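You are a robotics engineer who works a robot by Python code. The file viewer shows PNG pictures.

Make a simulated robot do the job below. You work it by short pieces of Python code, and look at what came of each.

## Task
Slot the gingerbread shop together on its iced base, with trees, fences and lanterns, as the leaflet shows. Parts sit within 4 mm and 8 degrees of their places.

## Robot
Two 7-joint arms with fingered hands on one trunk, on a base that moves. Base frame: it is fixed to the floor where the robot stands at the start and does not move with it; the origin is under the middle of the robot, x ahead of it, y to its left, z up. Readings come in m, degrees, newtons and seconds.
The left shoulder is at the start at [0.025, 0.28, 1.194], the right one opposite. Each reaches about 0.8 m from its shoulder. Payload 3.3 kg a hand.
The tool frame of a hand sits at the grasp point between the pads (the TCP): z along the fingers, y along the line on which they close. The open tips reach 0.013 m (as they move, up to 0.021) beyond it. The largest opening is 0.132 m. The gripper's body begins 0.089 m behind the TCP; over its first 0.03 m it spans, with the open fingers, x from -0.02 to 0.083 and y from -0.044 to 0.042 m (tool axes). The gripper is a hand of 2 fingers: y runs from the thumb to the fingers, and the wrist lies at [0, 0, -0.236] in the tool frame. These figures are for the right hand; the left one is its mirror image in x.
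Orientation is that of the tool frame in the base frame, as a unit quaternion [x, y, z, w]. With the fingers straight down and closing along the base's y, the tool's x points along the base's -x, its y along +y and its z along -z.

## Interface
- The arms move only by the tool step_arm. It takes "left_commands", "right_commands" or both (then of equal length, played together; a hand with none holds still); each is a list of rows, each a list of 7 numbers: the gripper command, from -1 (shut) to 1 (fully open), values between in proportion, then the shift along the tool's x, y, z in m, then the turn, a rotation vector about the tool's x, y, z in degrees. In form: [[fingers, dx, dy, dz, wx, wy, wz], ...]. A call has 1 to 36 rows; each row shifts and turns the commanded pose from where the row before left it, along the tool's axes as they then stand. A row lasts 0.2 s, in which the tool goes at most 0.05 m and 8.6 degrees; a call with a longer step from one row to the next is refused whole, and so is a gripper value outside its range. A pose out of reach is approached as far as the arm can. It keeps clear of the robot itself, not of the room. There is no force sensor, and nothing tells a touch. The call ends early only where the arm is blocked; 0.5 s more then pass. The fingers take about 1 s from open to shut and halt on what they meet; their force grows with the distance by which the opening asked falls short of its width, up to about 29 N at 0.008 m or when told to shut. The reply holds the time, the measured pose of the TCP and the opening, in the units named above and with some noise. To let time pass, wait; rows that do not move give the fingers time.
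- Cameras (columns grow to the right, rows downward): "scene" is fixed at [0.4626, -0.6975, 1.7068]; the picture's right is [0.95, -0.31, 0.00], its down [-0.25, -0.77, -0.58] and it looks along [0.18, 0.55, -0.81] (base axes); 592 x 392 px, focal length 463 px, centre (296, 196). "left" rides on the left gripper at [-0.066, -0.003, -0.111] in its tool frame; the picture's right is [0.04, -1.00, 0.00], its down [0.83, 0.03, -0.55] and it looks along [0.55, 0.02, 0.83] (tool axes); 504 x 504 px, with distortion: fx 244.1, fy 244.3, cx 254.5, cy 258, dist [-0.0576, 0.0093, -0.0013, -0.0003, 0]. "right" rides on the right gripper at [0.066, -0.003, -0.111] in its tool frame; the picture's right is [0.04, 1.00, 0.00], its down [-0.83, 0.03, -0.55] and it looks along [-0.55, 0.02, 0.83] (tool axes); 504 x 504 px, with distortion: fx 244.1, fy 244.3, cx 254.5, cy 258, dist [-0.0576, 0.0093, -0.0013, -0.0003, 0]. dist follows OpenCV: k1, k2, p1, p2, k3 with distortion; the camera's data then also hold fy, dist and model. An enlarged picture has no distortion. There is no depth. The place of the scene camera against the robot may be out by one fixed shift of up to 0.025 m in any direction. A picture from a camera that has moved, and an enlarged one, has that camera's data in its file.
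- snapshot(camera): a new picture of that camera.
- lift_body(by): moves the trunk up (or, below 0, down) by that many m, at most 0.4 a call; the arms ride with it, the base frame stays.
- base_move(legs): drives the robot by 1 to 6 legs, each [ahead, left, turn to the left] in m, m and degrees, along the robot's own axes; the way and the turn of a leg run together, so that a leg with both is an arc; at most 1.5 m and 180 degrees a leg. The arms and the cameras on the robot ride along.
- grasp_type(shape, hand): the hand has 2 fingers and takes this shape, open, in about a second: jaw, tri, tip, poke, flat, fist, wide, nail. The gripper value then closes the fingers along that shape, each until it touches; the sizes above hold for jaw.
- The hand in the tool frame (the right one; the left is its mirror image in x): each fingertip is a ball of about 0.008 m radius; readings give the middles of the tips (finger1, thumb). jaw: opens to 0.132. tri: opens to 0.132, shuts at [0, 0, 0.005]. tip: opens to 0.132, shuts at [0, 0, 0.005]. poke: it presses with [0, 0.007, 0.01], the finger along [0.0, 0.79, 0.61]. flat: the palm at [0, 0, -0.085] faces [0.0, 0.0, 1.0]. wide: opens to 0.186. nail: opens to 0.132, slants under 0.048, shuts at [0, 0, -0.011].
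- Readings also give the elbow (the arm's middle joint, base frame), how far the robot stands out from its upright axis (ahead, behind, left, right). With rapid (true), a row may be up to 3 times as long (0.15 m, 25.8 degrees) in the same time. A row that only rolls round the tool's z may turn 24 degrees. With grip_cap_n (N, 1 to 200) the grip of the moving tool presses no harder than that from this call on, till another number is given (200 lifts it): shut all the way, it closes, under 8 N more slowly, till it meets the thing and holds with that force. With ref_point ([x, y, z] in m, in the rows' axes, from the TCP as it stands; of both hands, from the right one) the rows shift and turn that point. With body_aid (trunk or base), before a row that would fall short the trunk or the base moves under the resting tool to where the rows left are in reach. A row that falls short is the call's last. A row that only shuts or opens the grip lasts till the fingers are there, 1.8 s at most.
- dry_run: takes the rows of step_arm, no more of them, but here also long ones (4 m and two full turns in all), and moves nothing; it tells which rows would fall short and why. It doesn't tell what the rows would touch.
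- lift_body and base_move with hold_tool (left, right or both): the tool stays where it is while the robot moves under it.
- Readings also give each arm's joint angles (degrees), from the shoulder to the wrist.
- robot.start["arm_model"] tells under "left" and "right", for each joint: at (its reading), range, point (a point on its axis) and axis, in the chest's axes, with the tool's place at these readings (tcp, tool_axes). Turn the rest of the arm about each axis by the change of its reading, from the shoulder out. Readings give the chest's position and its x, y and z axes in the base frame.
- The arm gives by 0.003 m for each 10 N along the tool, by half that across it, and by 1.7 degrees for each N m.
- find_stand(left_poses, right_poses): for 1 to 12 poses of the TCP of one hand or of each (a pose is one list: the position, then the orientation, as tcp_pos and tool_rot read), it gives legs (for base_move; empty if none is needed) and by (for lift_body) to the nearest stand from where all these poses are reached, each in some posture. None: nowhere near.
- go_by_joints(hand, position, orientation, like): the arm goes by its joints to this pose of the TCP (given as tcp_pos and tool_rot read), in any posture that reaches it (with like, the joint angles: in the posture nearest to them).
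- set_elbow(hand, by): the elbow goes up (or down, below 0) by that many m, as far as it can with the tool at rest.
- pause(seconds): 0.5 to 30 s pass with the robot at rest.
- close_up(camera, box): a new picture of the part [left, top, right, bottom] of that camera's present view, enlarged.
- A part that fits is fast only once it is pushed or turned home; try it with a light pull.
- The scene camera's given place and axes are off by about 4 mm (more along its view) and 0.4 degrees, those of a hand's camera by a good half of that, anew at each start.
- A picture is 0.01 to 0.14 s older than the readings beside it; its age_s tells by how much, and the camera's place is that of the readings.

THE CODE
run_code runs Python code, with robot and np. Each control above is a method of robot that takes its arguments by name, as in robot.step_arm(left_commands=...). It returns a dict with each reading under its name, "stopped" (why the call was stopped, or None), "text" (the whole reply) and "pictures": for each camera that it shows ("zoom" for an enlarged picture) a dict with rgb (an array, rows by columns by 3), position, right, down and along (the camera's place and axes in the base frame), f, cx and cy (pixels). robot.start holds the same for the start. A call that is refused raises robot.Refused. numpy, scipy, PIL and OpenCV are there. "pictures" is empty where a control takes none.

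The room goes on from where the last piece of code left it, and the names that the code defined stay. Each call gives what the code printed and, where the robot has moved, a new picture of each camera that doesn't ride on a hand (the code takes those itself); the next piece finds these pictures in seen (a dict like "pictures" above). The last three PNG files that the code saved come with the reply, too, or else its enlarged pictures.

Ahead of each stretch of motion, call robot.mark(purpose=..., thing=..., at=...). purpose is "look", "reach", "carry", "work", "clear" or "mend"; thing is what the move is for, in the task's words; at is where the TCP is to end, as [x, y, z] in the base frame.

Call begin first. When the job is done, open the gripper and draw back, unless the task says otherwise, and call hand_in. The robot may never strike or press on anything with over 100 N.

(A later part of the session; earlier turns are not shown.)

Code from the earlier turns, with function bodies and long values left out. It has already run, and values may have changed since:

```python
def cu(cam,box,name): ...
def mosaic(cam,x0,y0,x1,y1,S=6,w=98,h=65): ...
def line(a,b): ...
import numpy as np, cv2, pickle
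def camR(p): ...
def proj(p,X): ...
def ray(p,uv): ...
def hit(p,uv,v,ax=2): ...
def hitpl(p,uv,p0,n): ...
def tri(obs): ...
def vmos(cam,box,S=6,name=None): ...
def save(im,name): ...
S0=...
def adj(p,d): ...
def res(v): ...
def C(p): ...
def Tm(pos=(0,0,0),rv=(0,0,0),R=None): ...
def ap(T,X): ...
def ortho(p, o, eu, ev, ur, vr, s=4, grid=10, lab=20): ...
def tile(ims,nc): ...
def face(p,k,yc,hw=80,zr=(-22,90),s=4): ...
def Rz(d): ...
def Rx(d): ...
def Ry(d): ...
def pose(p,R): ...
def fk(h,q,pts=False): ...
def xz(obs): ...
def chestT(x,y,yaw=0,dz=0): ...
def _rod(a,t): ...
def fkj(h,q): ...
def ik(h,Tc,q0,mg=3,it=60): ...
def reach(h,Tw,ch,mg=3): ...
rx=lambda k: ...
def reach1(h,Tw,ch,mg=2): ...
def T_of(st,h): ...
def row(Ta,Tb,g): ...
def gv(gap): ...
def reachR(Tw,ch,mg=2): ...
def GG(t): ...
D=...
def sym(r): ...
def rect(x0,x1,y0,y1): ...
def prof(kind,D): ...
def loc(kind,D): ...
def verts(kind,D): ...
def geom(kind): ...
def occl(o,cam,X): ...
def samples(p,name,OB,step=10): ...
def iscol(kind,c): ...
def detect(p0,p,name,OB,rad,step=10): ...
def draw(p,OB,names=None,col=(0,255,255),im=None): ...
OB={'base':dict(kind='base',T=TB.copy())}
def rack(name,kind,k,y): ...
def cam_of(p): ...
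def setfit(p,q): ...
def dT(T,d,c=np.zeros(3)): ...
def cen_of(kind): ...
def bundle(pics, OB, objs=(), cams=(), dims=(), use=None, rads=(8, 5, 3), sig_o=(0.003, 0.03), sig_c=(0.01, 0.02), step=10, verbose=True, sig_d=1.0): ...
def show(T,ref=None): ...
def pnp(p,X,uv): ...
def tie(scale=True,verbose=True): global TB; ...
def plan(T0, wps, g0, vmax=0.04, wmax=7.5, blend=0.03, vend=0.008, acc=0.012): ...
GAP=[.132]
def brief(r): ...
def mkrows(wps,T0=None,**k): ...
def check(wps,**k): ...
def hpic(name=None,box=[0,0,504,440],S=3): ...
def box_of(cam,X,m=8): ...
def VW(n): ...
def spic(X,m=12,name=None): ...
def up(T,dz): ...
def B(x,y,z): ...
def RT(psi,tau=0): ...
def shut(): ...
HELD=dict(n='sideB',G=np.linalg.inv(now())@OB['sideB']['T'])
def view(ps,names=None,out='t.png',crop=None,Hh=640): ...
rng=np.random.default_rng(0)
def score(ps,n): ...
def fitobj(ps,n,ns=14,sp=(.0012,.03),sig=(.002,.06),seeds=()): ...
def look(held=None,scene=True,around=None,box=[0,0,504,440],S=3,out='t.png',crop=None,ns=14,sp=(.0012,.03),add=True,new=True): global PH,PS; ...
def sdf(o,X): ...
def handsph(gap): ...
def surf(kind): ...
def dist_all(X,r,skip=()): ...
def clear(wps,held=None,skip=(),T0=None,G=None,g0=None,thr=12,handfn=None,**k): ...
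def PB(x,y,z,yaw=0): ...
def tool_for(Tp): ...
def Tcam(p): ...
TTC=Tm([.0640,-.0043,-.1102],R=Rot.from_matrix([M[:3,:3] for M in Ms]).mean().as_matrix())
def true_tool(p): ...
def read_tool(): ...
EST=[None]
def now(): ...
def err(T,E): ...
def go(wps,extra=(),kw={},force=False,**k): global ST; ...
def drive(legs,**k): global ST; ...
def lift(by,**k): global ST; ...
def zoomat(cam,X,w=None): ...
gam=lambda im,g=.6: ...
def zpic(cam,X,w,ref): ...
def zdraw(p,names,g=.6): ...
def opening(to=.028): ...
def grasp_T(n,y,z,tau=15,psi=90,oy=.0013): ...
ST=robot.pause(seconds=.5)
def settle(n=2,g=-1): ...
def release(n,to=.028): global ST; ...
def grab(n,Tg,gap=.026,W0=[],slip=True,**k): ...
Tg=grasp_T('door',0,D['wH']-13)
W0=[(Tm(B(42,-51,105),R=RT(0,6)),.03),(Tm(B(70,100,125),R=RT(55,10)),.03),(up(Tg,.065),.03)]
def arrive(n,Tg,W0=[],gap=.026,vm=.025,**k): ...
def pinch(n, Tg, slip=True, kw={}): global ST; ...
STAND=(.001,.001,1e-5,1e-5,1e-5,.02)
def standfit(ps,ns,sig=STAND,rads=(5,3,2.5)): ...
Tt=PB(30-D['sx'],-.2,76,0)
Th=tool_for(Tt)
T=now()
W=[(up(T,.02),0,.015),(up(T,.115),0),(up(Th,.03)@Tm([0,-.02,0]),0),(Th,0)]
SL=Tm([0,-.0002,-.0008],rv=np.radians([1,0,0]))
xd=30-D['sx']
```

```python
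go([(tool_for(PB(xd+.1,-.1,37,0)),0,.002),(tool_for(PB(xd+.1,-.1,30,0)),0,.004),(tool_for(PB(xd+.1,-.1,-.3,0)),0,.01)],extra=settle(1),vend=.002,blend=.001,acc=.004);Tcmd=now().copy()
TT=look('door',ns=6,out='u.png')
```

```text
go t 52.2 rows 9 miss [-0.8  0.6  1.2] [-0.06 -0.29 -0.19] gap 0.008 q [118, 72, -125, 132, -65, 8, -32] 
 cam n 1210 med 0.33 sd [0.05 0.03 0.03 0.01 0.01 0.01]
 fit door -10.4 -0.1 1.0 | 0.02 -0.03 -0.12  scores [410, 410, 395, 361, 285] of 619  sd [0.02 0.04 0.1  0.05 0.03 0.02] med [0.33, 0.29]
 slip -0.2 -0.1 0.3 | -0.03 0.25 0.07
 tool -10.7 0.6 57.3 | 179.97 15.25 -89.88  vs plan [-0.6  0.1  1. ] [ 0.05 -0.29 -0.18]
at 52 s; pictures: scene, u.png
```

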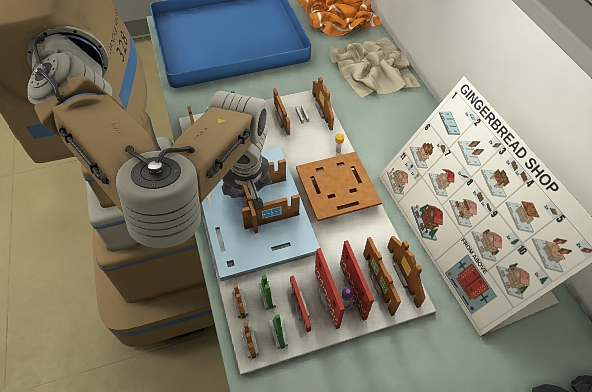

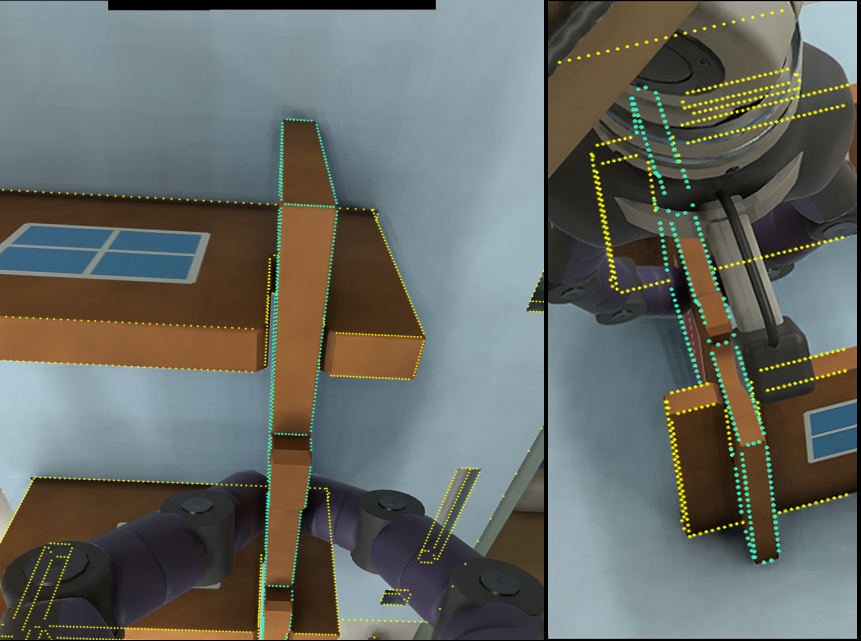

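```python
EST[0]=Tcmd.copy()
robot.mark(purpose='clear',thing='front wall with door',at=up(Tcmd,.06)[:3,3].round(3).tolist())
release('door')
W=[(up(now(),.06),.03)];clear(W);go(W)
Tg=grasp_T('back',0,D['wH']-13)
robot.mark(purpose='reach',thing='back wall with green windows',at=Tg[:3,3].round(3).tolist())
drive([[0.018,-0.095,0]])
W0=[(Tm(B(130,-200,130),R=RT(90,15)),.03),(up(Tg,.07),.028)]
clear(W0+[(Tg,.024)],skip=('back',));check(W0+[(Tg,.024)])
```

```text
clear(4 rows): hand-door 10.0@1
go t 54.8 rows 4 miss [-2.3 -0.9  1.1] [-0.11 -0.41 -0.27] gap 0.031 q [127, 74, -118, 135, -74, 19, -27] 
base [0.2982, 0.1093, -0.3] None tool 7.8 -95.8 116.9 | 179.84 15.09 -89.92
 clear(11 rows): hand-roofB -4.7@11, hand-gabR -0.3@11
11 rows: every row is in reach
at 56 s; pictures: scene
```

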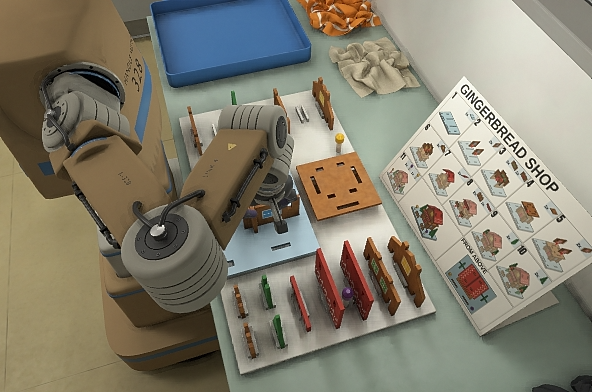

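```python
def handsph(gap):
    h=gap*500;S=[]
    for s in(1,-1):
        J=np.array([[0,s*(h+8.5),5,8.5],[0,s*np.interp(h,[0,15.5,66],[23,35,72]),np.interp(h,[0,15.5,66],[-15,-18,-17]),9.5],[0,s*np.interp(h,[0,15.5,66],[39.5,47.5,58]),np.interp(h,[0,66],[-46,-51]),11],[0,s*30,-92,12]])
        for i,(a,b) in enumerate(zip(J,J[1:])):
            for dx in([0] if i==0 else[-3,3]):S+=[a+(b-a)*t+[dx,0,0,0] for t in np.linspace(0,1,6)]
    S+=[[0,y,-110,22] for y in(-24,-12,0,12,24)]+[[0,0,z,36] for z in(-140,-160,-180)]+[[0,0,z,48] for z in(-210,-240)]+[[74,-3,-120,20],[50,-3,-135,14],[-40,0,-140,20]]
    S=np.array(S,float);return S[:,:3]/1000,S[:,3]
for dz in(9,6):
    Tg=grasp_T('back',0,D['wH']-dz);W0=[(Tm(B(130,-200,135),R=RT(90,15)),.025),(up(Tg,.07),.02)]
    clear(W0+[(Tg,.02)],skip=('back',))
```

```text
clear(11 rows): hand-roofB -0.2@11, hand-gabR 3.7@11
 clear(11 rows): hand-roofB 1.3@11, hand-gabR 5.1@11
at 56 s; pictures: none, as the robot has not moved
```

```python
Tg=grasp_T('back',0,D['wH']-7);Tg[:3,:3]=Ry(2.5)@Tg[:3,:3]
W0=[(Tm(B(130,-200,135),R=RT(90,15)),.025),(up(Tg,.07),.02)]
clear(W0+[(Tg,.019)],skip=('back',))
arrive('back',up(Tg,.022),W0,gap=.019)
TT=look(None,around=['sideA','sideB','door'],out='u.png');standfit([PS],['sideA','sideB','door'],sig=(.001,.001,.0005,1e-5,1e-5,.02))
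```

```text
clear(11 rows): hand-roofB 3.5@11, hand-gabR 2.9@11
 clear(10 rows): all
NOT MOVED right hand would fall short: row 8 (row 8: joint 3 at its end (1 is at the shoulder); short by 0.01 m and 0.0 degrees; another posture of the arm reaches the last pose; with body_aid the robot looks for a place from which the rows are in reach)
right fingertips at the last pose, as now bent (base frame): [[0.736, -0.367, 0.893], [0.783, -0.367, 0.891]]
Traceback (most recent call last):
  File "code58", line 5, in <module>
    arrive('back',up(Tg,.022),W0,gap=.019)
    ~~~~~~^^^^^^^^^^^^^^^^^^^^^^^^^^^^^^^^
  File "code52", line 3, in arrive
    W=list(W0)+[(Tg,gap,vm)];clear(W,skip=(n,));go(W,extra=settle(1,gv(gap)),**k)
                                                ~~^^^^^^^^^^^^^^^^^^^^^^^^^^^^^^^
RuntimeError: dry run
at 56 s; pictures: scene
```

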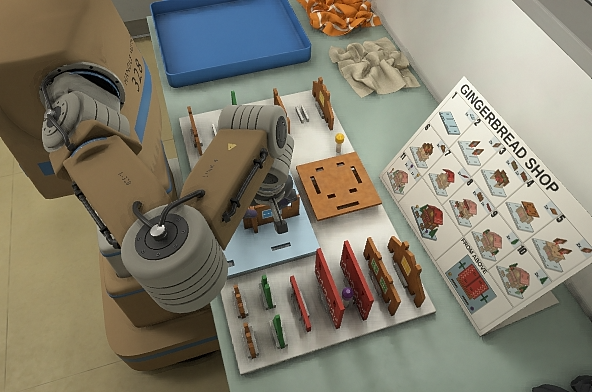

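```python
Tg=grasp_T('back',0,D['wH']-7,tau=5);Tg[:3,:3]=Ry(2.)@Tg[:3,:3]
W0=[(Tm(B(130,-200,135),R=RT(90,8)),.025),(up(Tg,.07),.02)]
clear(W0+[(Tg,.019)],skip=('back',));check(W0+[(Tg,.019),(up(Tg,.12),.019)])
arrive('back',up(Tg,.022),W0,gap=.019)
TT=look(None,around=['sideA','sideB','door'],out='u.png');standfit([PS],['sideA','sideB','door'],sig=(.001,.001,.0005,1e-5,1e-5,.02))
```

```text
clear(11 rows): hand-roofB 3.7@11, hand-gabR 2.4@11
14 rows: every row is in reach
 clear(10 rows): all
go t 59.5 rows 11 miss [-1.4  2.1 -1.1] [ 0.06 -0.14 -0.11] gap 0.019 q [108, 39, -136, 50, -70, 37, -77] 
 cam n 1483 med 0.36 sd [0.03 0.03 0.03 0.01 0.01 0.01]
 tool 196.8 -246.7 65.9 | 178.16 5.16 -90.17  vs plan [-2.2  3.  -0.9] [ 0.17 -0.17 -0.01]
  sideA 29.5 -50.2 -7.2 | -0.00 -0.00 -90.23 [(150, 0.13)]
  sideB 29.7 50.0 -7.2 | -0.00 -0.00 -90.22 [(18, 1.55)]
  door -10.5 0.1 1.0 | 0.02 -0.03 -0.12 [(98, 0.22)]
at 59 s; pictures: scene, u.png
```

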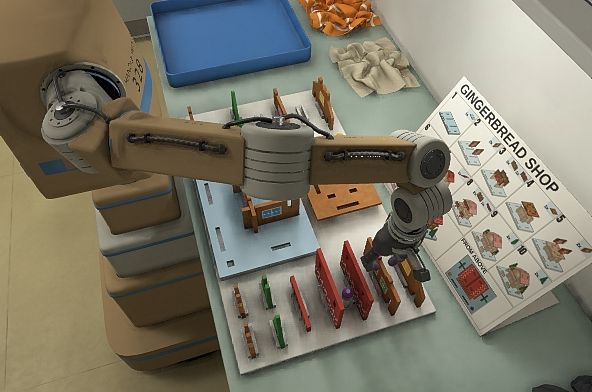

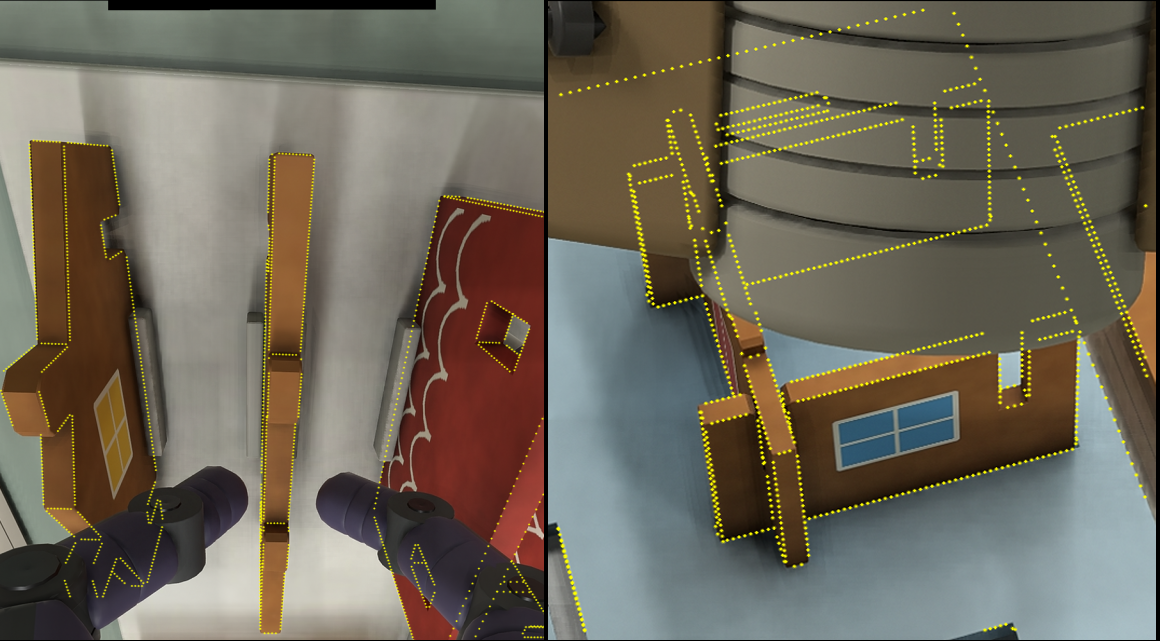

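```python
OB['sideB']['T']=PB(29.8,49.8,-7.2,-90)
arrive('back',Tg,[(up(Tg,.014),.019,.008)],gap=.019,vm=.008,blend=.004)
TT=look(None,scene=False,out='u.png')
pinch('back',Tg)
xb=30+D['sx']-.3
Tt=PB(xb,-.2,76,0);Th=tool_for(Tt);T=now()
W=[(up(T,.02),0,.012),(up(T,.125),0),(up(Th,.025)@Tm([0.02,0,0]),0),(Th,0)]
clear(W,'back');check(W)
```

```text
clear(3 rows): hand-roofB 3.7@3, hand-gabR 2.4@3
go t 60.4 rows 4 miss [-0.5 -1.4  0.8] [-0.23  0.06 -0.03] gap 0.019 q [104, 38, -136, 47, -67, 38, -77] 
 cam n 1398 med 0.41 sd [0.03 0.03 0.03 0.01 0.01 0.01]
 tool 198.7 -250.4 45.5 | 177.88 4.75 -90.19  vs plan [-0.3 -0.8  0.8] [-0.24  0.12 -0.01]
  off in tool [-0.7 -0.3  0.8]
  gap 0.0047 tips [[-0.0001, 0.0108, 0.0042], [-0.0004, -0.0074, 0.0043]]
 clear(14 rows): hand-roofB 8.9@1, hand-gabR 8.5@1, part-tray 3.9@1, part-sideA 7.4@14, part-sideB 7.5@14
14 rows: every row is in reach
at 61 s; pictures: scene, u.png
```

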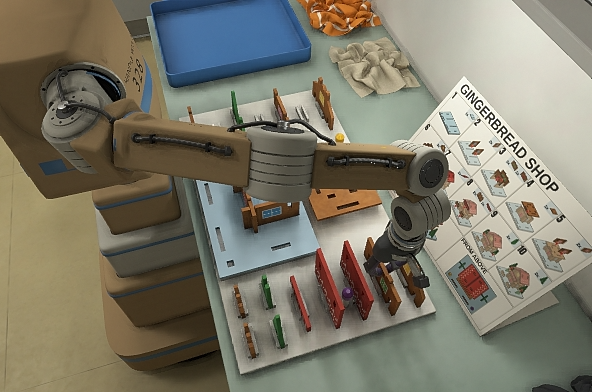

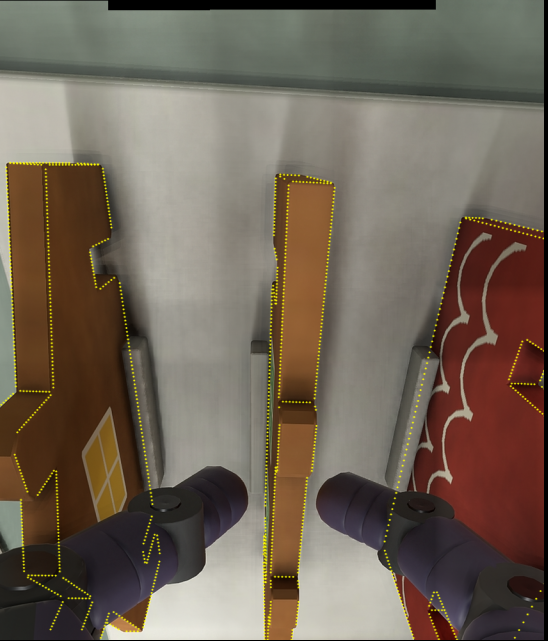

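```python
robot.mark(purpose='carry',thing='back wall with green windows',at=up(Th,-.076)[:3,3].round(3).tolist())
go(W,extra=settle(),vend=.005)
TT=look('back')
```

```text
go t 65.5 rows 16 miss [ 1.6  0.1 -0.3] [ 0.08 -0.03 -0.09] gap 0.0048 q [125, 37, -117, 120, -68, 24, -8] 
 cam n 1410 med 0.26 sd [0.08 0.08 0.04 0.02 0.01 0.01]
 fit back 70.7 -0.5 76.6 | -0.19 -0.13 -0.15  scores [508, 507, 506, 506, 500] of 685  sd [0.02 0.03 0.1  0.06 0.03 0.02] med [0.2, 0.3]
 slip -0.3 -0.6 0.9 | -0.31 -0.07 -0.12
 tool 71.7 -0.7 137.9 | 176.94 4.87 -90.19  vs plan [ 1.3  0.2 -0.3] [ 0.12 -0.06 -0.03]
at 66 s; pictures: scene, t.png
```

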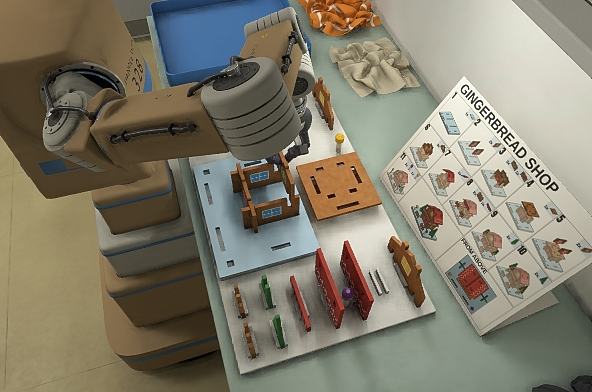

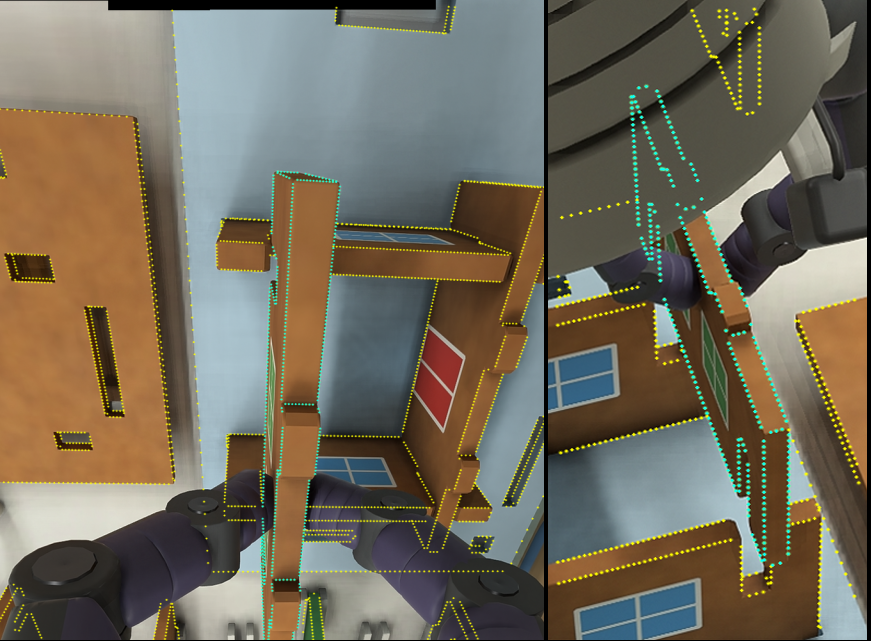

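```python
xb=69.6
go([(tool_for(PB(xb,-.1,73,0)),0,.003),(tool_for(PB(xb,-.1,39,0)),0,.012)],extra=settle(),vend=.003,blend=.002,acc=.004)
TT=look('back',ns=5,out='u.png')
```

```text
go t 67.2 rows 8 miss [ 0.9 -1.8 -0.2] [-0.25 -0.04 -0.17] gap 0.0045 q [120, 37, -118, 120, -65, 18, -8] 
 cam n 1524 med 0.36 sd [0.06 0.05 0.03 0.02 0.01 0.01]
 fit back 69.8 -1.3 38.9 | -0.23 -0.03 -0.18  scores [485, 400, 295, 171, 148] of 642  sd [0.02 0.03 0.1  0.06 0.03 0.02] med [0.23, 0.24]
 slip 0.0 0.0 -0.1 | 0.01 0.06 -0.00
 tool 70.9 -1.5 100.3 | 176.90 4.82 -90.21  vs plan [ 0.1 -1.   0. ] [-0.24 -0.09 -0.17]
at 67 s; pictures: scene, u.png
```

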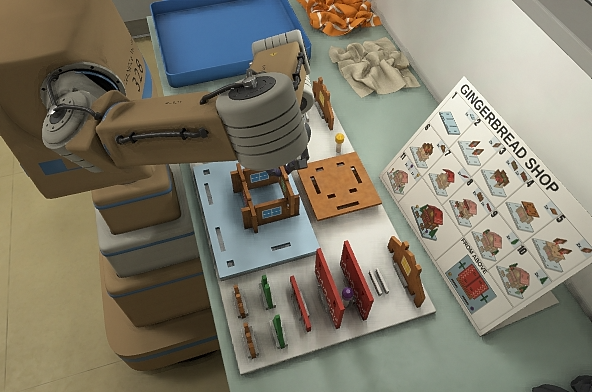

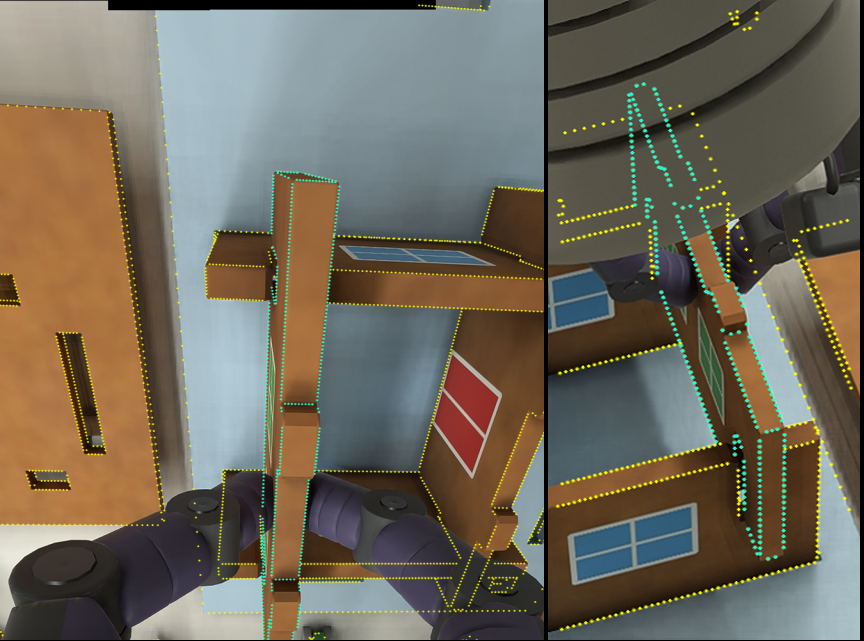

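```python
go([(tool_for(PB(xb,-.2,37.5,0)),0,.002),(tool_for(PB(xb,-.2,30,0)),0,.004),(tool_for(PB(xb,-.2,0,0)),0,.01)],extra=settle(1),vend=.002,blend=.001,acc=.004);Tcmd=now().copy()
TT=look('back',ns=6,out='u.png')
```

```text
go t 69.0 rows 8 miss [-0.6  0.3  2.1] [0.16 0.04 0.3 ] gap 0.0048 q [114, 36, -121, 119, -61, 11, -10] 
 cam n 1469 med 0.51 sd [0.05 0.04 0.03 0.02 0.01 0.01]
 fit back 69.0 0.1 0.8 | -0.02 -0.08 0.29  scores [426, 397, 395, 278, 268] of 573  sd [0.02 0.03 0.11 0.06 0.04 0.02] med [0.26, 0.22]
 slip 0.1 -0.3 -0.1 | -0.24 -0.14 -0.01
 tool 70.1 -0.3 62.3 | 176.81 5.27 -89.74  vs plan [-0.6  0.3  0.9] [0.22 0.06 0.3 ]
at 69 s; pictures: scene, u.png
```

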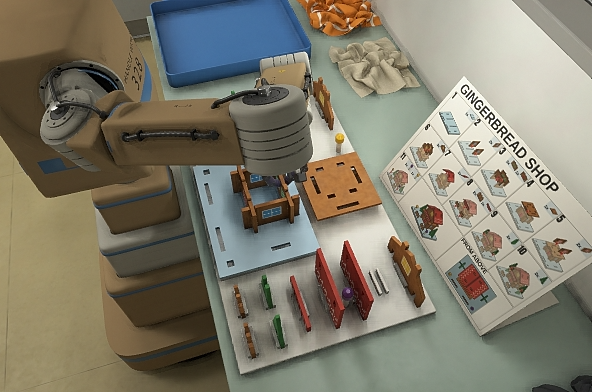

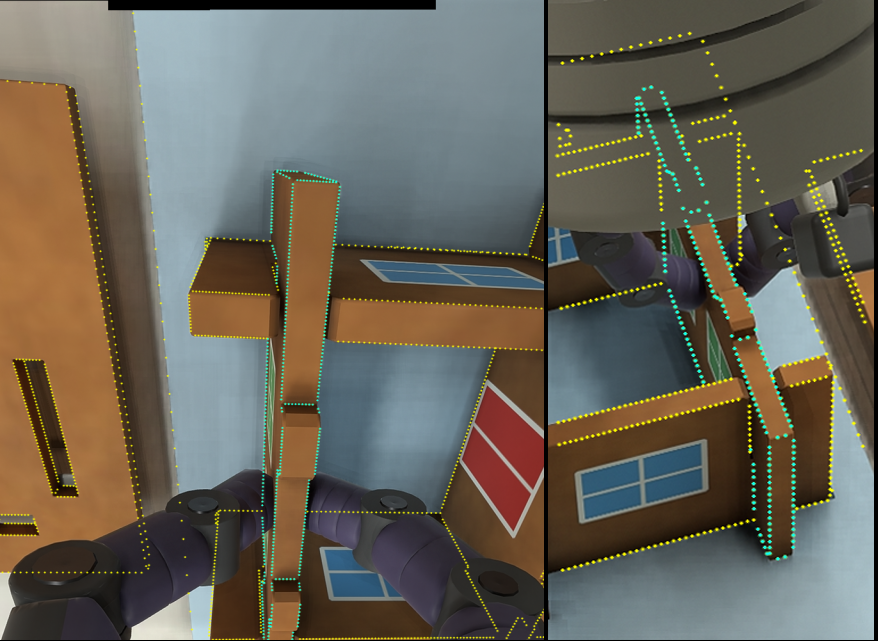

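```python
EST[0]=Tcmd.copy()
robot.mark(purpose='clear',thing='back wall with green windows',at=up(Tcmd,.05)[:3,3].round(3).tolist())
release('back')
fc=np.array([(D['F0']+D['F1'])/2+.3,0,D['t']/2])/1000
Xf=ap(OB['floor']['T'],fc);print(show(OB['floor']['T']),show(Tm(Xf)))
W=[(up(now(),.045),.03),(Tm(B(150,-5,110),R=RT(135,0)),.08),(Tm(Xf+[0,0,.06],R=RT(180,0)),.132)]
clear(W)
robot.mark(purpose='reach',thing='floor plate',at=Xf.round(3).tolist())
go(W)
ST=robot.grasp_type(shape='wide',hand='right');print(ST['right_finger_gap'],ST['right_fingertips'])
TT=look(None,around=['floor'],crop=(0,0,1650,1200))
```

```text
198.7 5.0 4.3 | 0.01 -0.01 90.00 198.7 -6.7 8.1 | 0.00 -0.01 0.33
 clear(16 rows): hand-back 8.9@1
go t 74.3 rows 16 miss [0.5 0.5 0.1] [-0.09  0.32  0.24] gap 0.1316 q [112, 19, -128, 81, -62, 23, -118] 
0.1845 [[-0.0006, 0.1006, -0.0115], [0.0002, -0.1005, -0.0145]]
 cam n 1487 med 0.38 sd [0.05 0.06 0.05 0.02 0.01 0.01]
 tool 198.2 -6.8 67.7 | -179.97 0.34 0.18  vs plan [-0.5 -0.1 -0.4] [0.03 0.34 0.18]
at 75 s; pictures: scene, t.png
```

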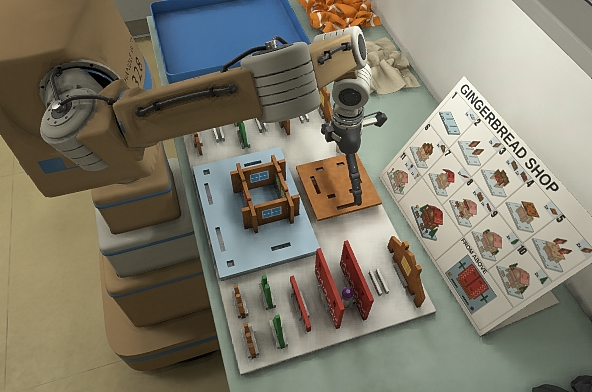

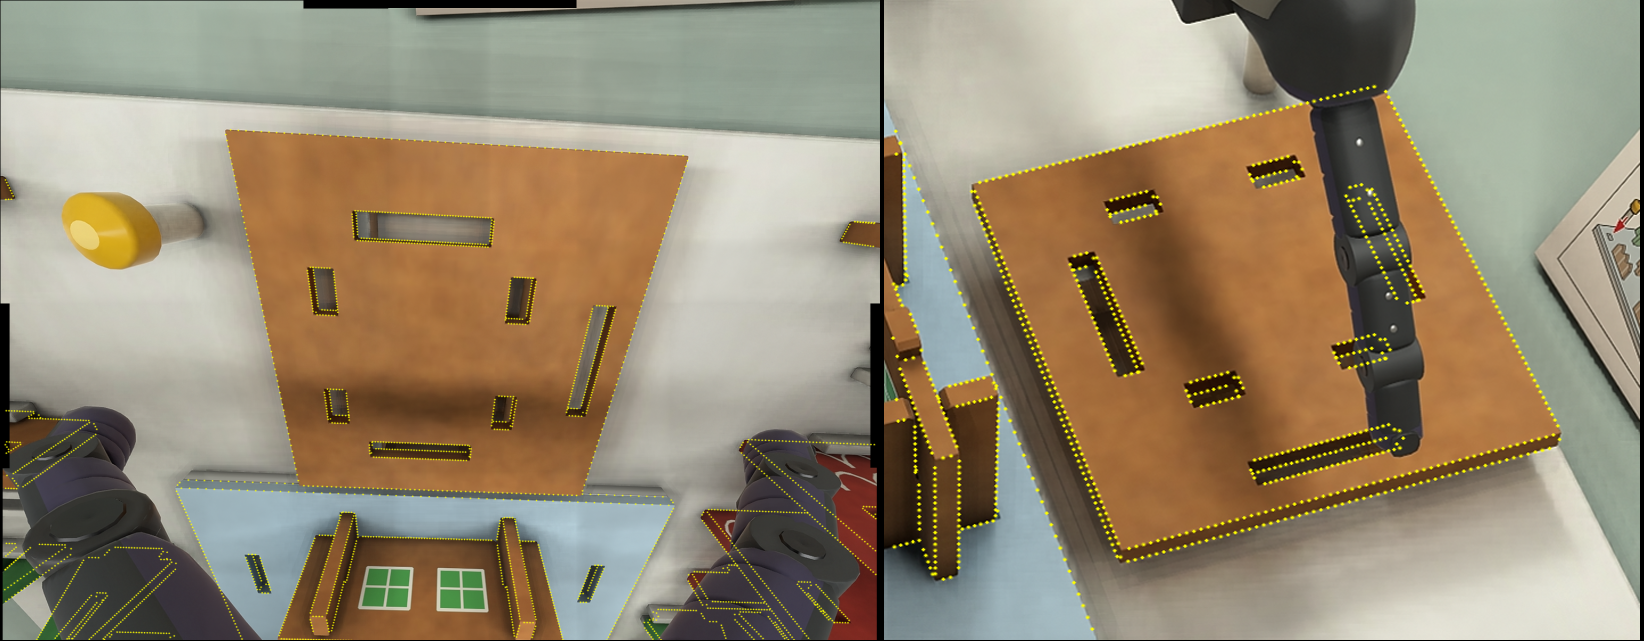

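```python
SPAN=[.186]
def gv(gap):return float(np.clip(-1+2*gap/SPAN[0],-1,1))
src=open('lib11.py').read().replace("/2*.132","/2*SPAN[0]");open('lib11.py','w').write(src);_e=EST[0];exec(src);EST[0]=_e
GAP[0]=.186
PSh=spic(np.vstack([VW(n) for n in['sideA','sideB','door','back']]));PSh['fit']=dict(S0['fit'])
standfit([PH,PSh],['sideA','sideB','door','back'],sig=(.001,.001,.0005,.002,.002,.02));standfit([PH,PS],['floor'],sig=(.001,.01))
Xf=ap(OB['floor']['T'],fc)
go([(Tm(Xf+[0,0,.008],R=RT(180,0)),.167)],vmax=.02,extra=settle(1,gv(.167)));print(ST['right_fingertips'])
TT=look(None,around=['floor'],crop=(0,0,1650,1200),out='u.png')
print((ap(np.linalg.inv(OB['floor']['T']),ap(TT,ST['right_fingertips']))*1000).round(1))
```

```text
sideA 29.5 -50.0 -7.4 | -0.04 -0.01 -90.08 [(150, 0.13), (159, 0.14)]
  sideB 29.2 49.9 -7.3 | -0.01 0.01 -89.99 [(149, 0.18), (155, 0.11)]
  door -10.6 0.3 0.8 | 0.03 0.05 -0.10 [(170, 0.46), (166, 0.14)]
  back 69.0 0.3 0.7 | 0.01 0.03 0.28 [(310, 0.3), (173, 0.11)]
  floor 198.7 5.0 4.3 | 0.03 -0.01 90.01 [(794, 0.15), (545, 0.08)]
go t 76.5 rows 5 miss [ 0.9 -0.1 -0.8] [ 0.24 -0.19  0.24] gap 0.1674 q [104, 19, -126, 78, -60, 17, -120] 
[[0.0004, 0.0902, -0.0062], [-0.0004, -0.0913, -0.0065]]
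 cam n 1173 med 0.28 sd [0.04 0.06 0.03 0.02 0.02 0.01]
 tool 198.8 -6.2 15.1 | -179.71 -0.11 0.20  vs plan [ 0.   0.5 -1. ] [ 0.29 -0.11  0.2 ]
[[-101.4   -0.7   16.6]
 [  80.1    0.7   17.8]]
at 77 s; pictures: scene, u.png
```

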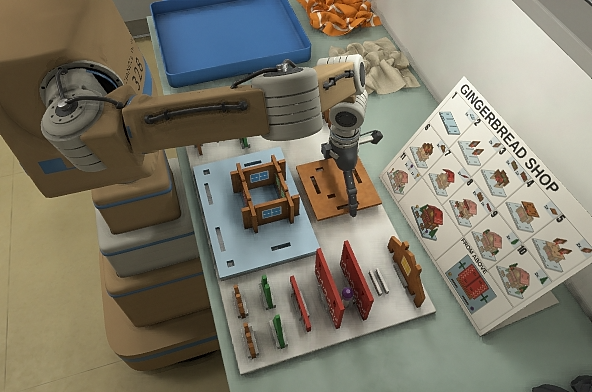

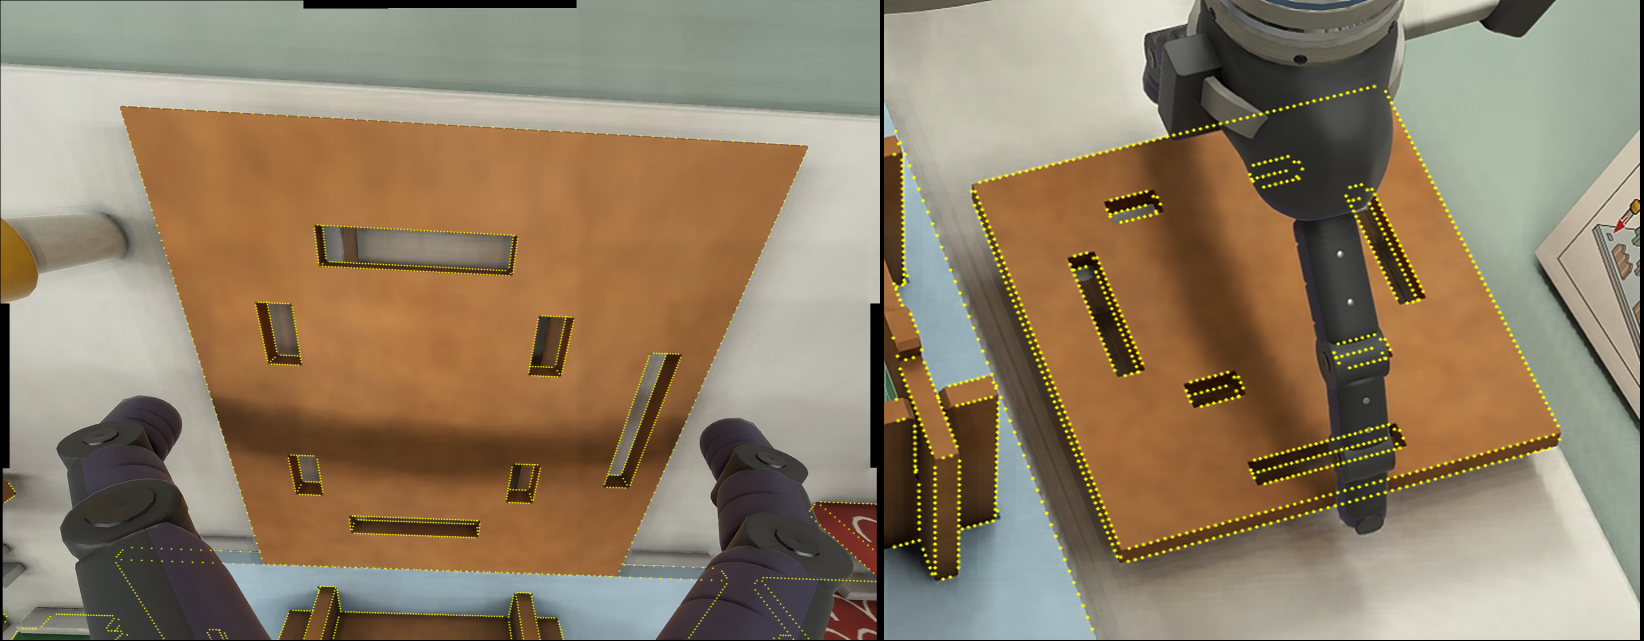

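```python
Tg=Tm(now()[:3,3]+[0,-.0009,-.0096],R=RT(180,0))
go([(Tg,.166)],vmax=.005,vend=.004,extra=settle(1,gv(.166))+[[gv(.158),0,0,0,0,0,0],[gv(.152),0,0,0,0,0,0]]+shut());print(ST['right_fingertips'])
HELD.update(n='floor',G=np.linalg.inv(now())@OB['floor']['T'])
TT=look('floor',crop=(0,0,1650,1200),ns=3,out='u.png')
print((ap(np.linalg.inv(OB['floor']['T']),ap(TT,ST['right_fingertips']))*1000).round(1))
```

```text
go t 78.6 rows 6 miss [2.4 0.4 1.4] [-0.15 -0.01 -0.39] gap 0.1523 q [102, 19, -126, 77, -60, 17, -120] 
[[-0.0003, 0.0835, -0.0011], [-0.0006, -0.0844, -0.0019]]
 cam n 427 med 0.36 sd [0.14 0.1  0.28 0.08 0.03 0.02]
 fit floor 198.8 4.9 4.4 | 0.02 -0.02 89.98  scores [1322, 1321, 1321] of 1647  sd [0.01 0.01 0.02 0.02 0.02 0.01] med [0.27, 0.28]
 slip 0.0 0.4 -1.5 | -0.02 -0.11 0.29
 tool 199.3 -7.2 7.2 | 179.90 0.01 -0.32  vs plan [ 0.5 -0.1  1.6] [-0.1   0.01 -0.32]
[[-95.6   0.3   4. ]
 [ 72.3  -0.3   4.4]]
at 79 s; pictures: scene, u.png
```

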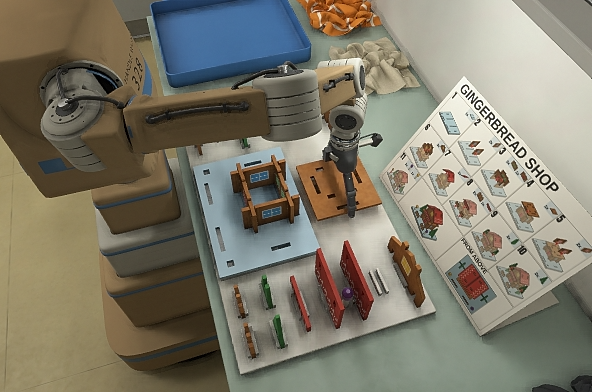

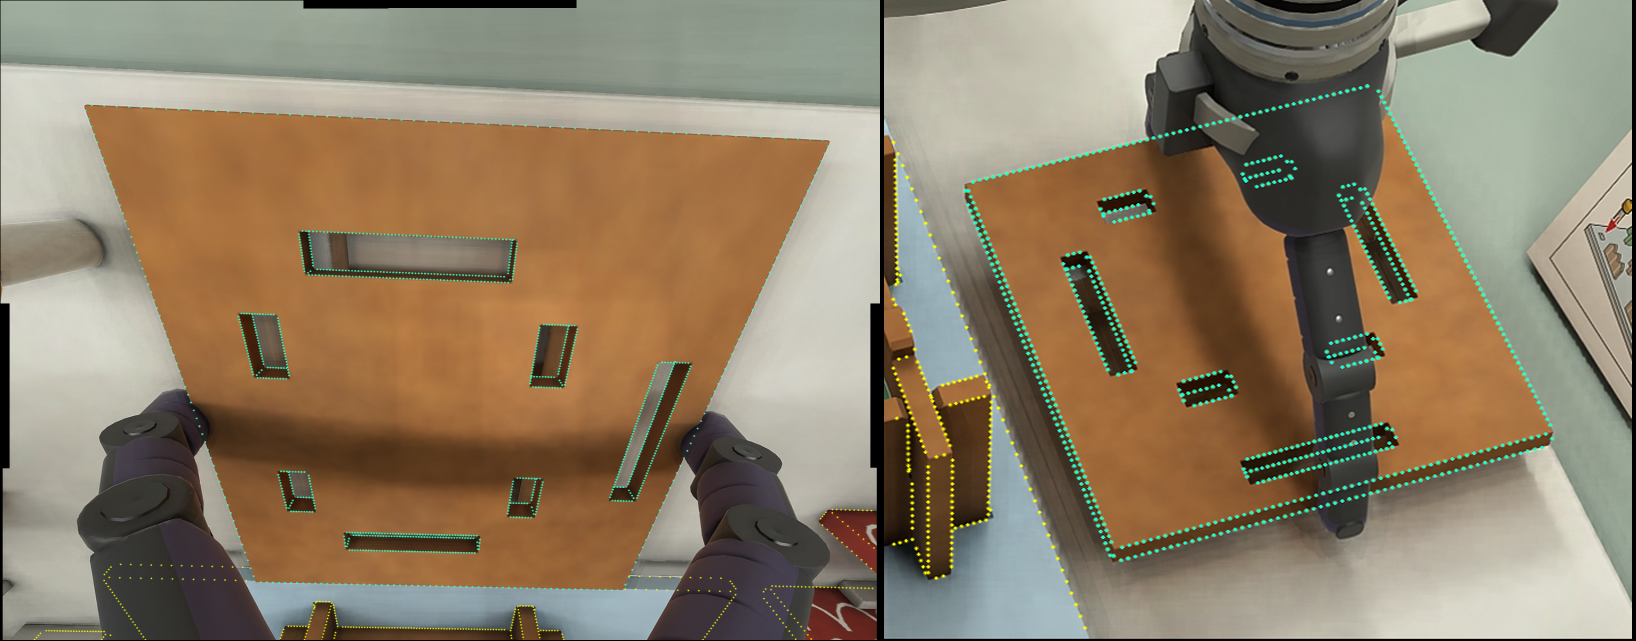

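```python
Tfl=PB(29.2,.3,70.3,.08);Th=tool_for(up(Tfl,.015));T=now()
W=[(up(T,.012),0,.008),(up(T,.095),0),(up(Th,.018),0),(Th,0)]
clear(W,'floor',handfn=lambda g:handsph(.152))
robot.mark(purpose='carry',thing='floor plate',at=tool_for(Tfl)[:3,3].round(3).tolist())
go(W,extra=settle(),vend=.004,vmax=.03,wmax=6,acc=.008);print(ST['right_fingertips'])
TT=look('floor',crop=(0,0,1650,1200),ns=6,sp=(.001,.015))
```

```text
clear(19 rows): part-door 8.4@19, part-back 8.5@19
go t 83.6 rows 25 miss [-0.8 -1.2 -1.7] [ 0.15 -0.01  0.48] gap 0.1504 q [116, 35, -113, 137, -69, 8, 9] 
[[-0.0003, 0.0835, -0.0011], [-0.0004, -0.0835, -0.0004]]
 cam n 417 med 0.27 sd [0.12 0.07 0.07 0.02 0.03 0.02]
 fit floor 29.1 1.2 82.8 | -0.14 0.12 0.51  scores [1265, 1265, 1264, 1261, 1260] of 1675  sd [0.01 0.01 0.02 0.02 0.03 0.02] med [0.32, 0.16]
 slip 0.0 0.0 -1.0 | -0.33 0.09 -0.03
 tool 16.9 0.7 86.5 | 179.84 0.18 -89.75  vs plan [-0.2  0.8 -1.5] [0.19 0.03 0.46]
at 84 s; pictures: scene, t.png
```

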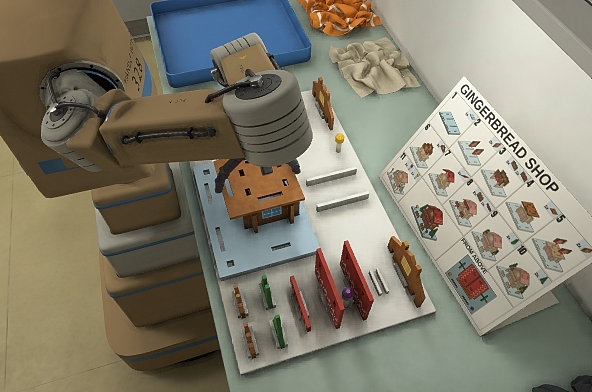

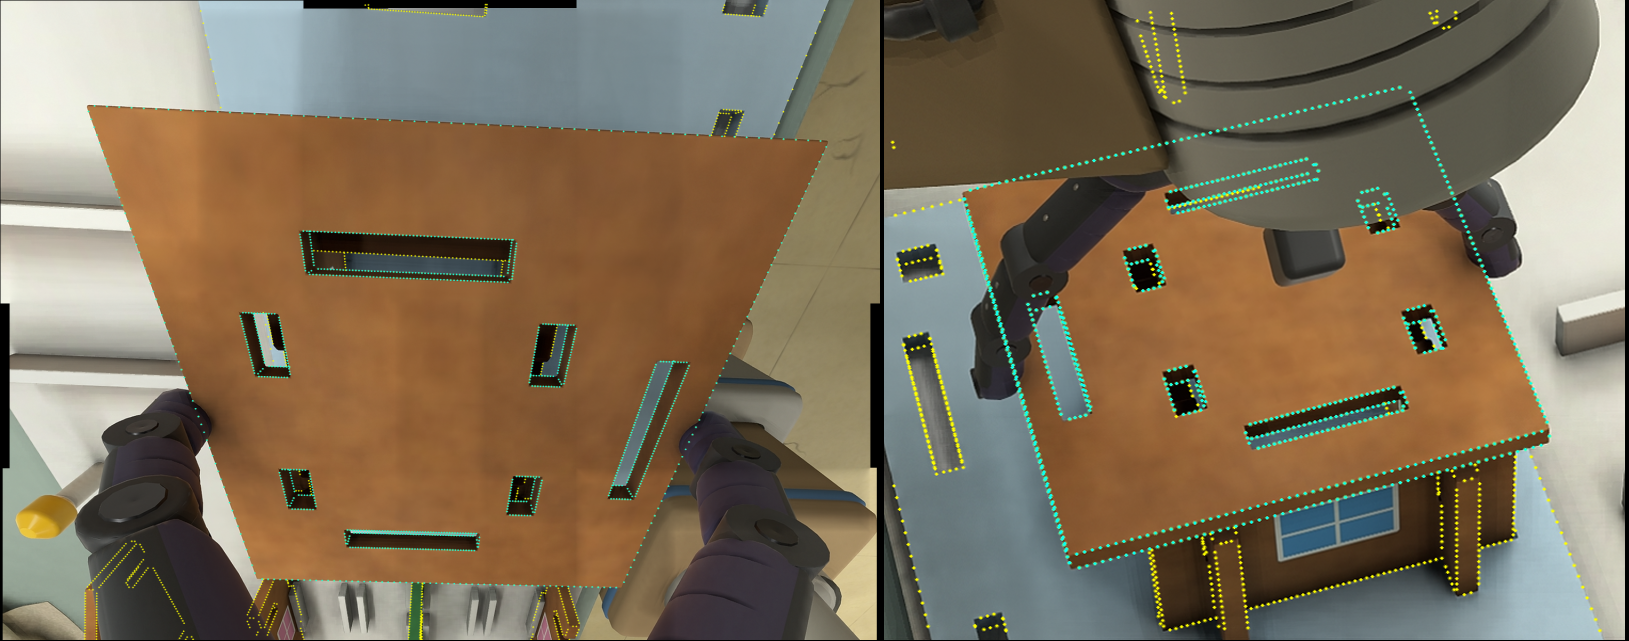

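```python
go([(tool_for(up(Tfl,.0085)),0)],vmax=.002,vend=.002,extra=settle())
TT=look('floor',crop=(0,0,1650,1200),ns=2,sp=(.0005,.005),out='u.png');print(show(Tfl))
```

```text
go t 84.5 rows 4 miss [ 0.9 -1.8  0.1] [-0.35 -0.34 -0.12] gap 0.1504 q [116, 35, -114, 137, -70, 6, 10] 
 cam n 367 med 0.76 sd [0.13 0.08 0.09 0.03 0.03 0.02]
 fit floor 29.8 -2.6 78.8 | -0.29 -0.29 0.06  scores [1043, 1042] of 1675  sd [0.02 0.01 0.02 0.02 0.03 0.02] med [0.31, 0.41]
 slip 0.0 -0.0 -0.0 | 0.01 0.00 0.00
 tool 17.7 -3.1 82.5 | -179.74 0.03 -90.21  vs plan [ 0.6 -2.9 -0. ] [-0.29 -0.29 -0.03]
29.2 0.3 70.3 | 0.00 0.00 0.08
at 85 s; pictures: scene, u.png
```

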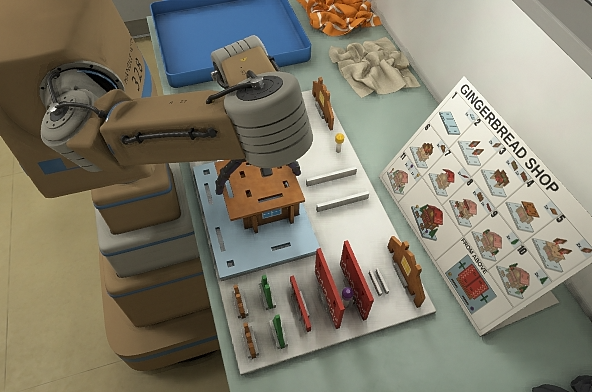

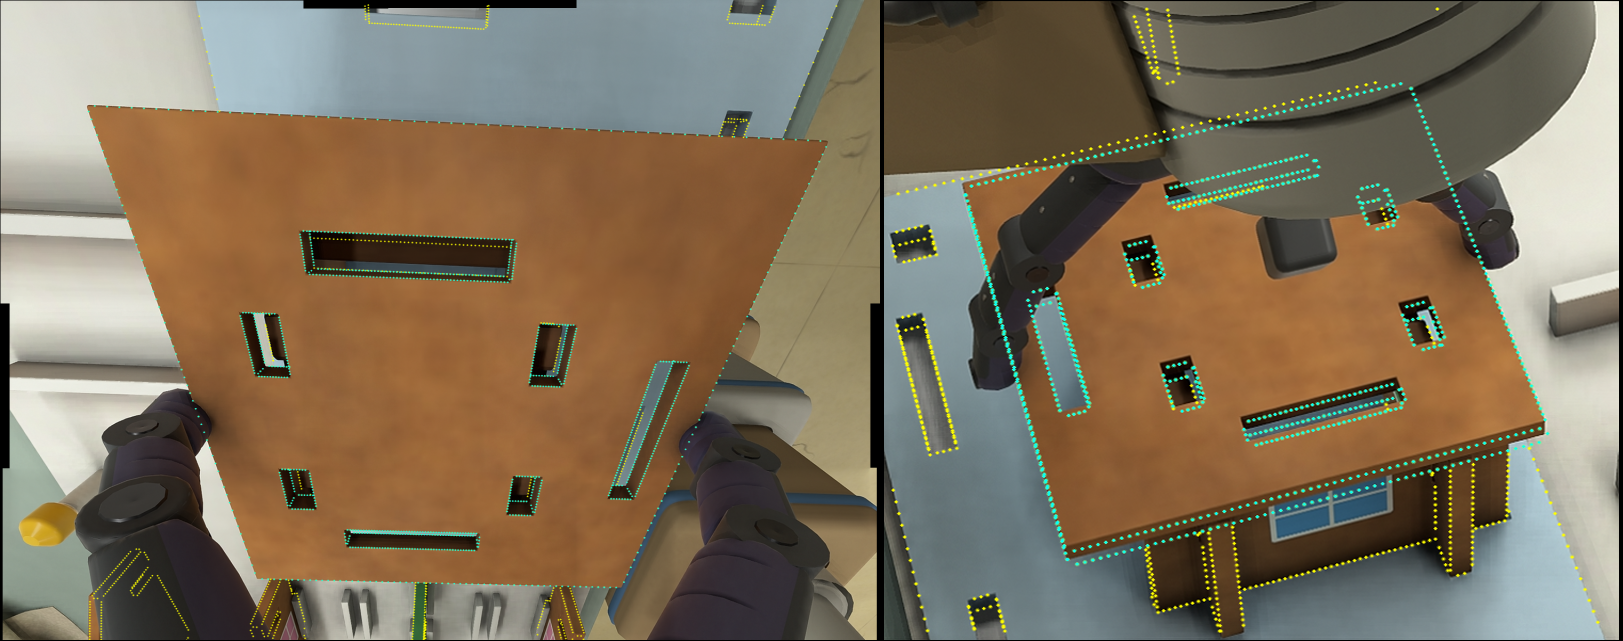

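```python
lib12=r'''
def setcamT(p,T):p['fit']=dict(position=T[:3,3].copy(),right=T[:3,0].copy(),down=T[:3,1].copy(),along=T[:3,2].copy())
def camfit(p,stat,ns=3):
    p.pop('fit',None);Tr=Tcam(cam_of(p));Tp=now()@TTC;res=[]
    for i,T in enumerate([Tp,Tr]+[dT(Tp,rng.normal(size=6)*[.0012,.0012,.0012,.002,.002,.002]) for _ in range(ns)]):
        setcamT(p,T);o=bundle([p],OB,cams=[0],use=stat,rads=(7,4,2.5),sig_c=(.002,.004),verbose=False)
        sc=sum(score([p],n)[0] for n in stat if (0,n) in o['stat']);res.append((sc,dict(p['fit']),o))
        if i==1 and np.linalg.norm(res[0][1]['position']-res[1][1]['position'])<.0002:break
    res.sort(key=lambda a:-a[0]);p['fit']=res[0][1];o=res[0][2];v=list(o['stat'].values())
    print(' cam n',sum(a for a,b in v),'med %.2f'%(sum(a*b for a,b in v)/max(1,sum(a for a,b in v))),'scores',[int(a[0]) for a in res],'sd',(o['sdc'][:3]*1e3).round(2))
def look(held=None,scene=True,around=None,box=[0,0,504,440],S=3,out='u.png',crop=None,ns=10,sp=(.0012,.03),new=True,joint=False,seeds=()):
    global PH,PS
    if new:PH=hpic(box=box,S=S)
    ps=[PH]
    if held:OB[held]['T']=now()@HELD['G']
    stat=[n for n in OB if n!=held];camfit(PH,stat)
    TT=true_tool(PH)
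    if held:OB[held]['T']=TT@HELD['G'];OB[held]['piv']=ap(np.linalg.inv(HELD['G']),[0,0,.005])
    if scene:
        if new:X=np.vstack([VW(n) for n in (around or [held])]);PS=spic(X);PS['fit']=dict(S0['fit'])
        ps.append(PS)
    if held:
        fitobj(ps,held,ns,sp,seeds=seeds)
        if joint:
            bundle(ps,OB,objs=[held],cams=[0],rads=(3,2.5),sig_c=(.002,.004),step=6);TT=true_tool(PH);print(' joint',show(OB[held]['T']))
        G=np.linalg.inv(TT)@OB[held]['T'];print(' slip',show(G,HELD['G']));HELD['G']=G
    print(' tool',show(TT),' vs plan',err(TT,now()));EST[0]=TT
    view(ps,[held] if held else None,out,crop);return TT
'''
open('lib12.py','w').write(lib12);exec(lib12)
EST[0]=tool_for(up(Tfl,.0085))
TT=look('floor',crop=(0,0,1650,1200),ns=2,sp=(.0005,.005),new=False,joint=True)
```

```text
cam n 446 med 0.26 scores [586, 578] sd [0.1  0.06 0.06]
 fit floor 29.8 -0.3 78.9 | -0.30 -0.31 0.04  scores [1262, 1261] of 1674  sd [0.02 0.01 0.02 0.02 0.03 0.02] med [0.3, 0.21]
 pic 0 n 1727 med 0.29; pic 1 n 464 med 0.18;
 joint 29.8 -0.3 78.9 | -0.30 -0.32 0.04
 slip 0.0 0.0 0.0 | -0.01 -0.00 0.00
 tool 17.6 -0.8 82.6 | -179.72 0.03 -90.23  vs plan [ 0.6 -0.6  0. ] [-0.29 -0.31 -0.04]
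at 85 s; pictures: u.png
```

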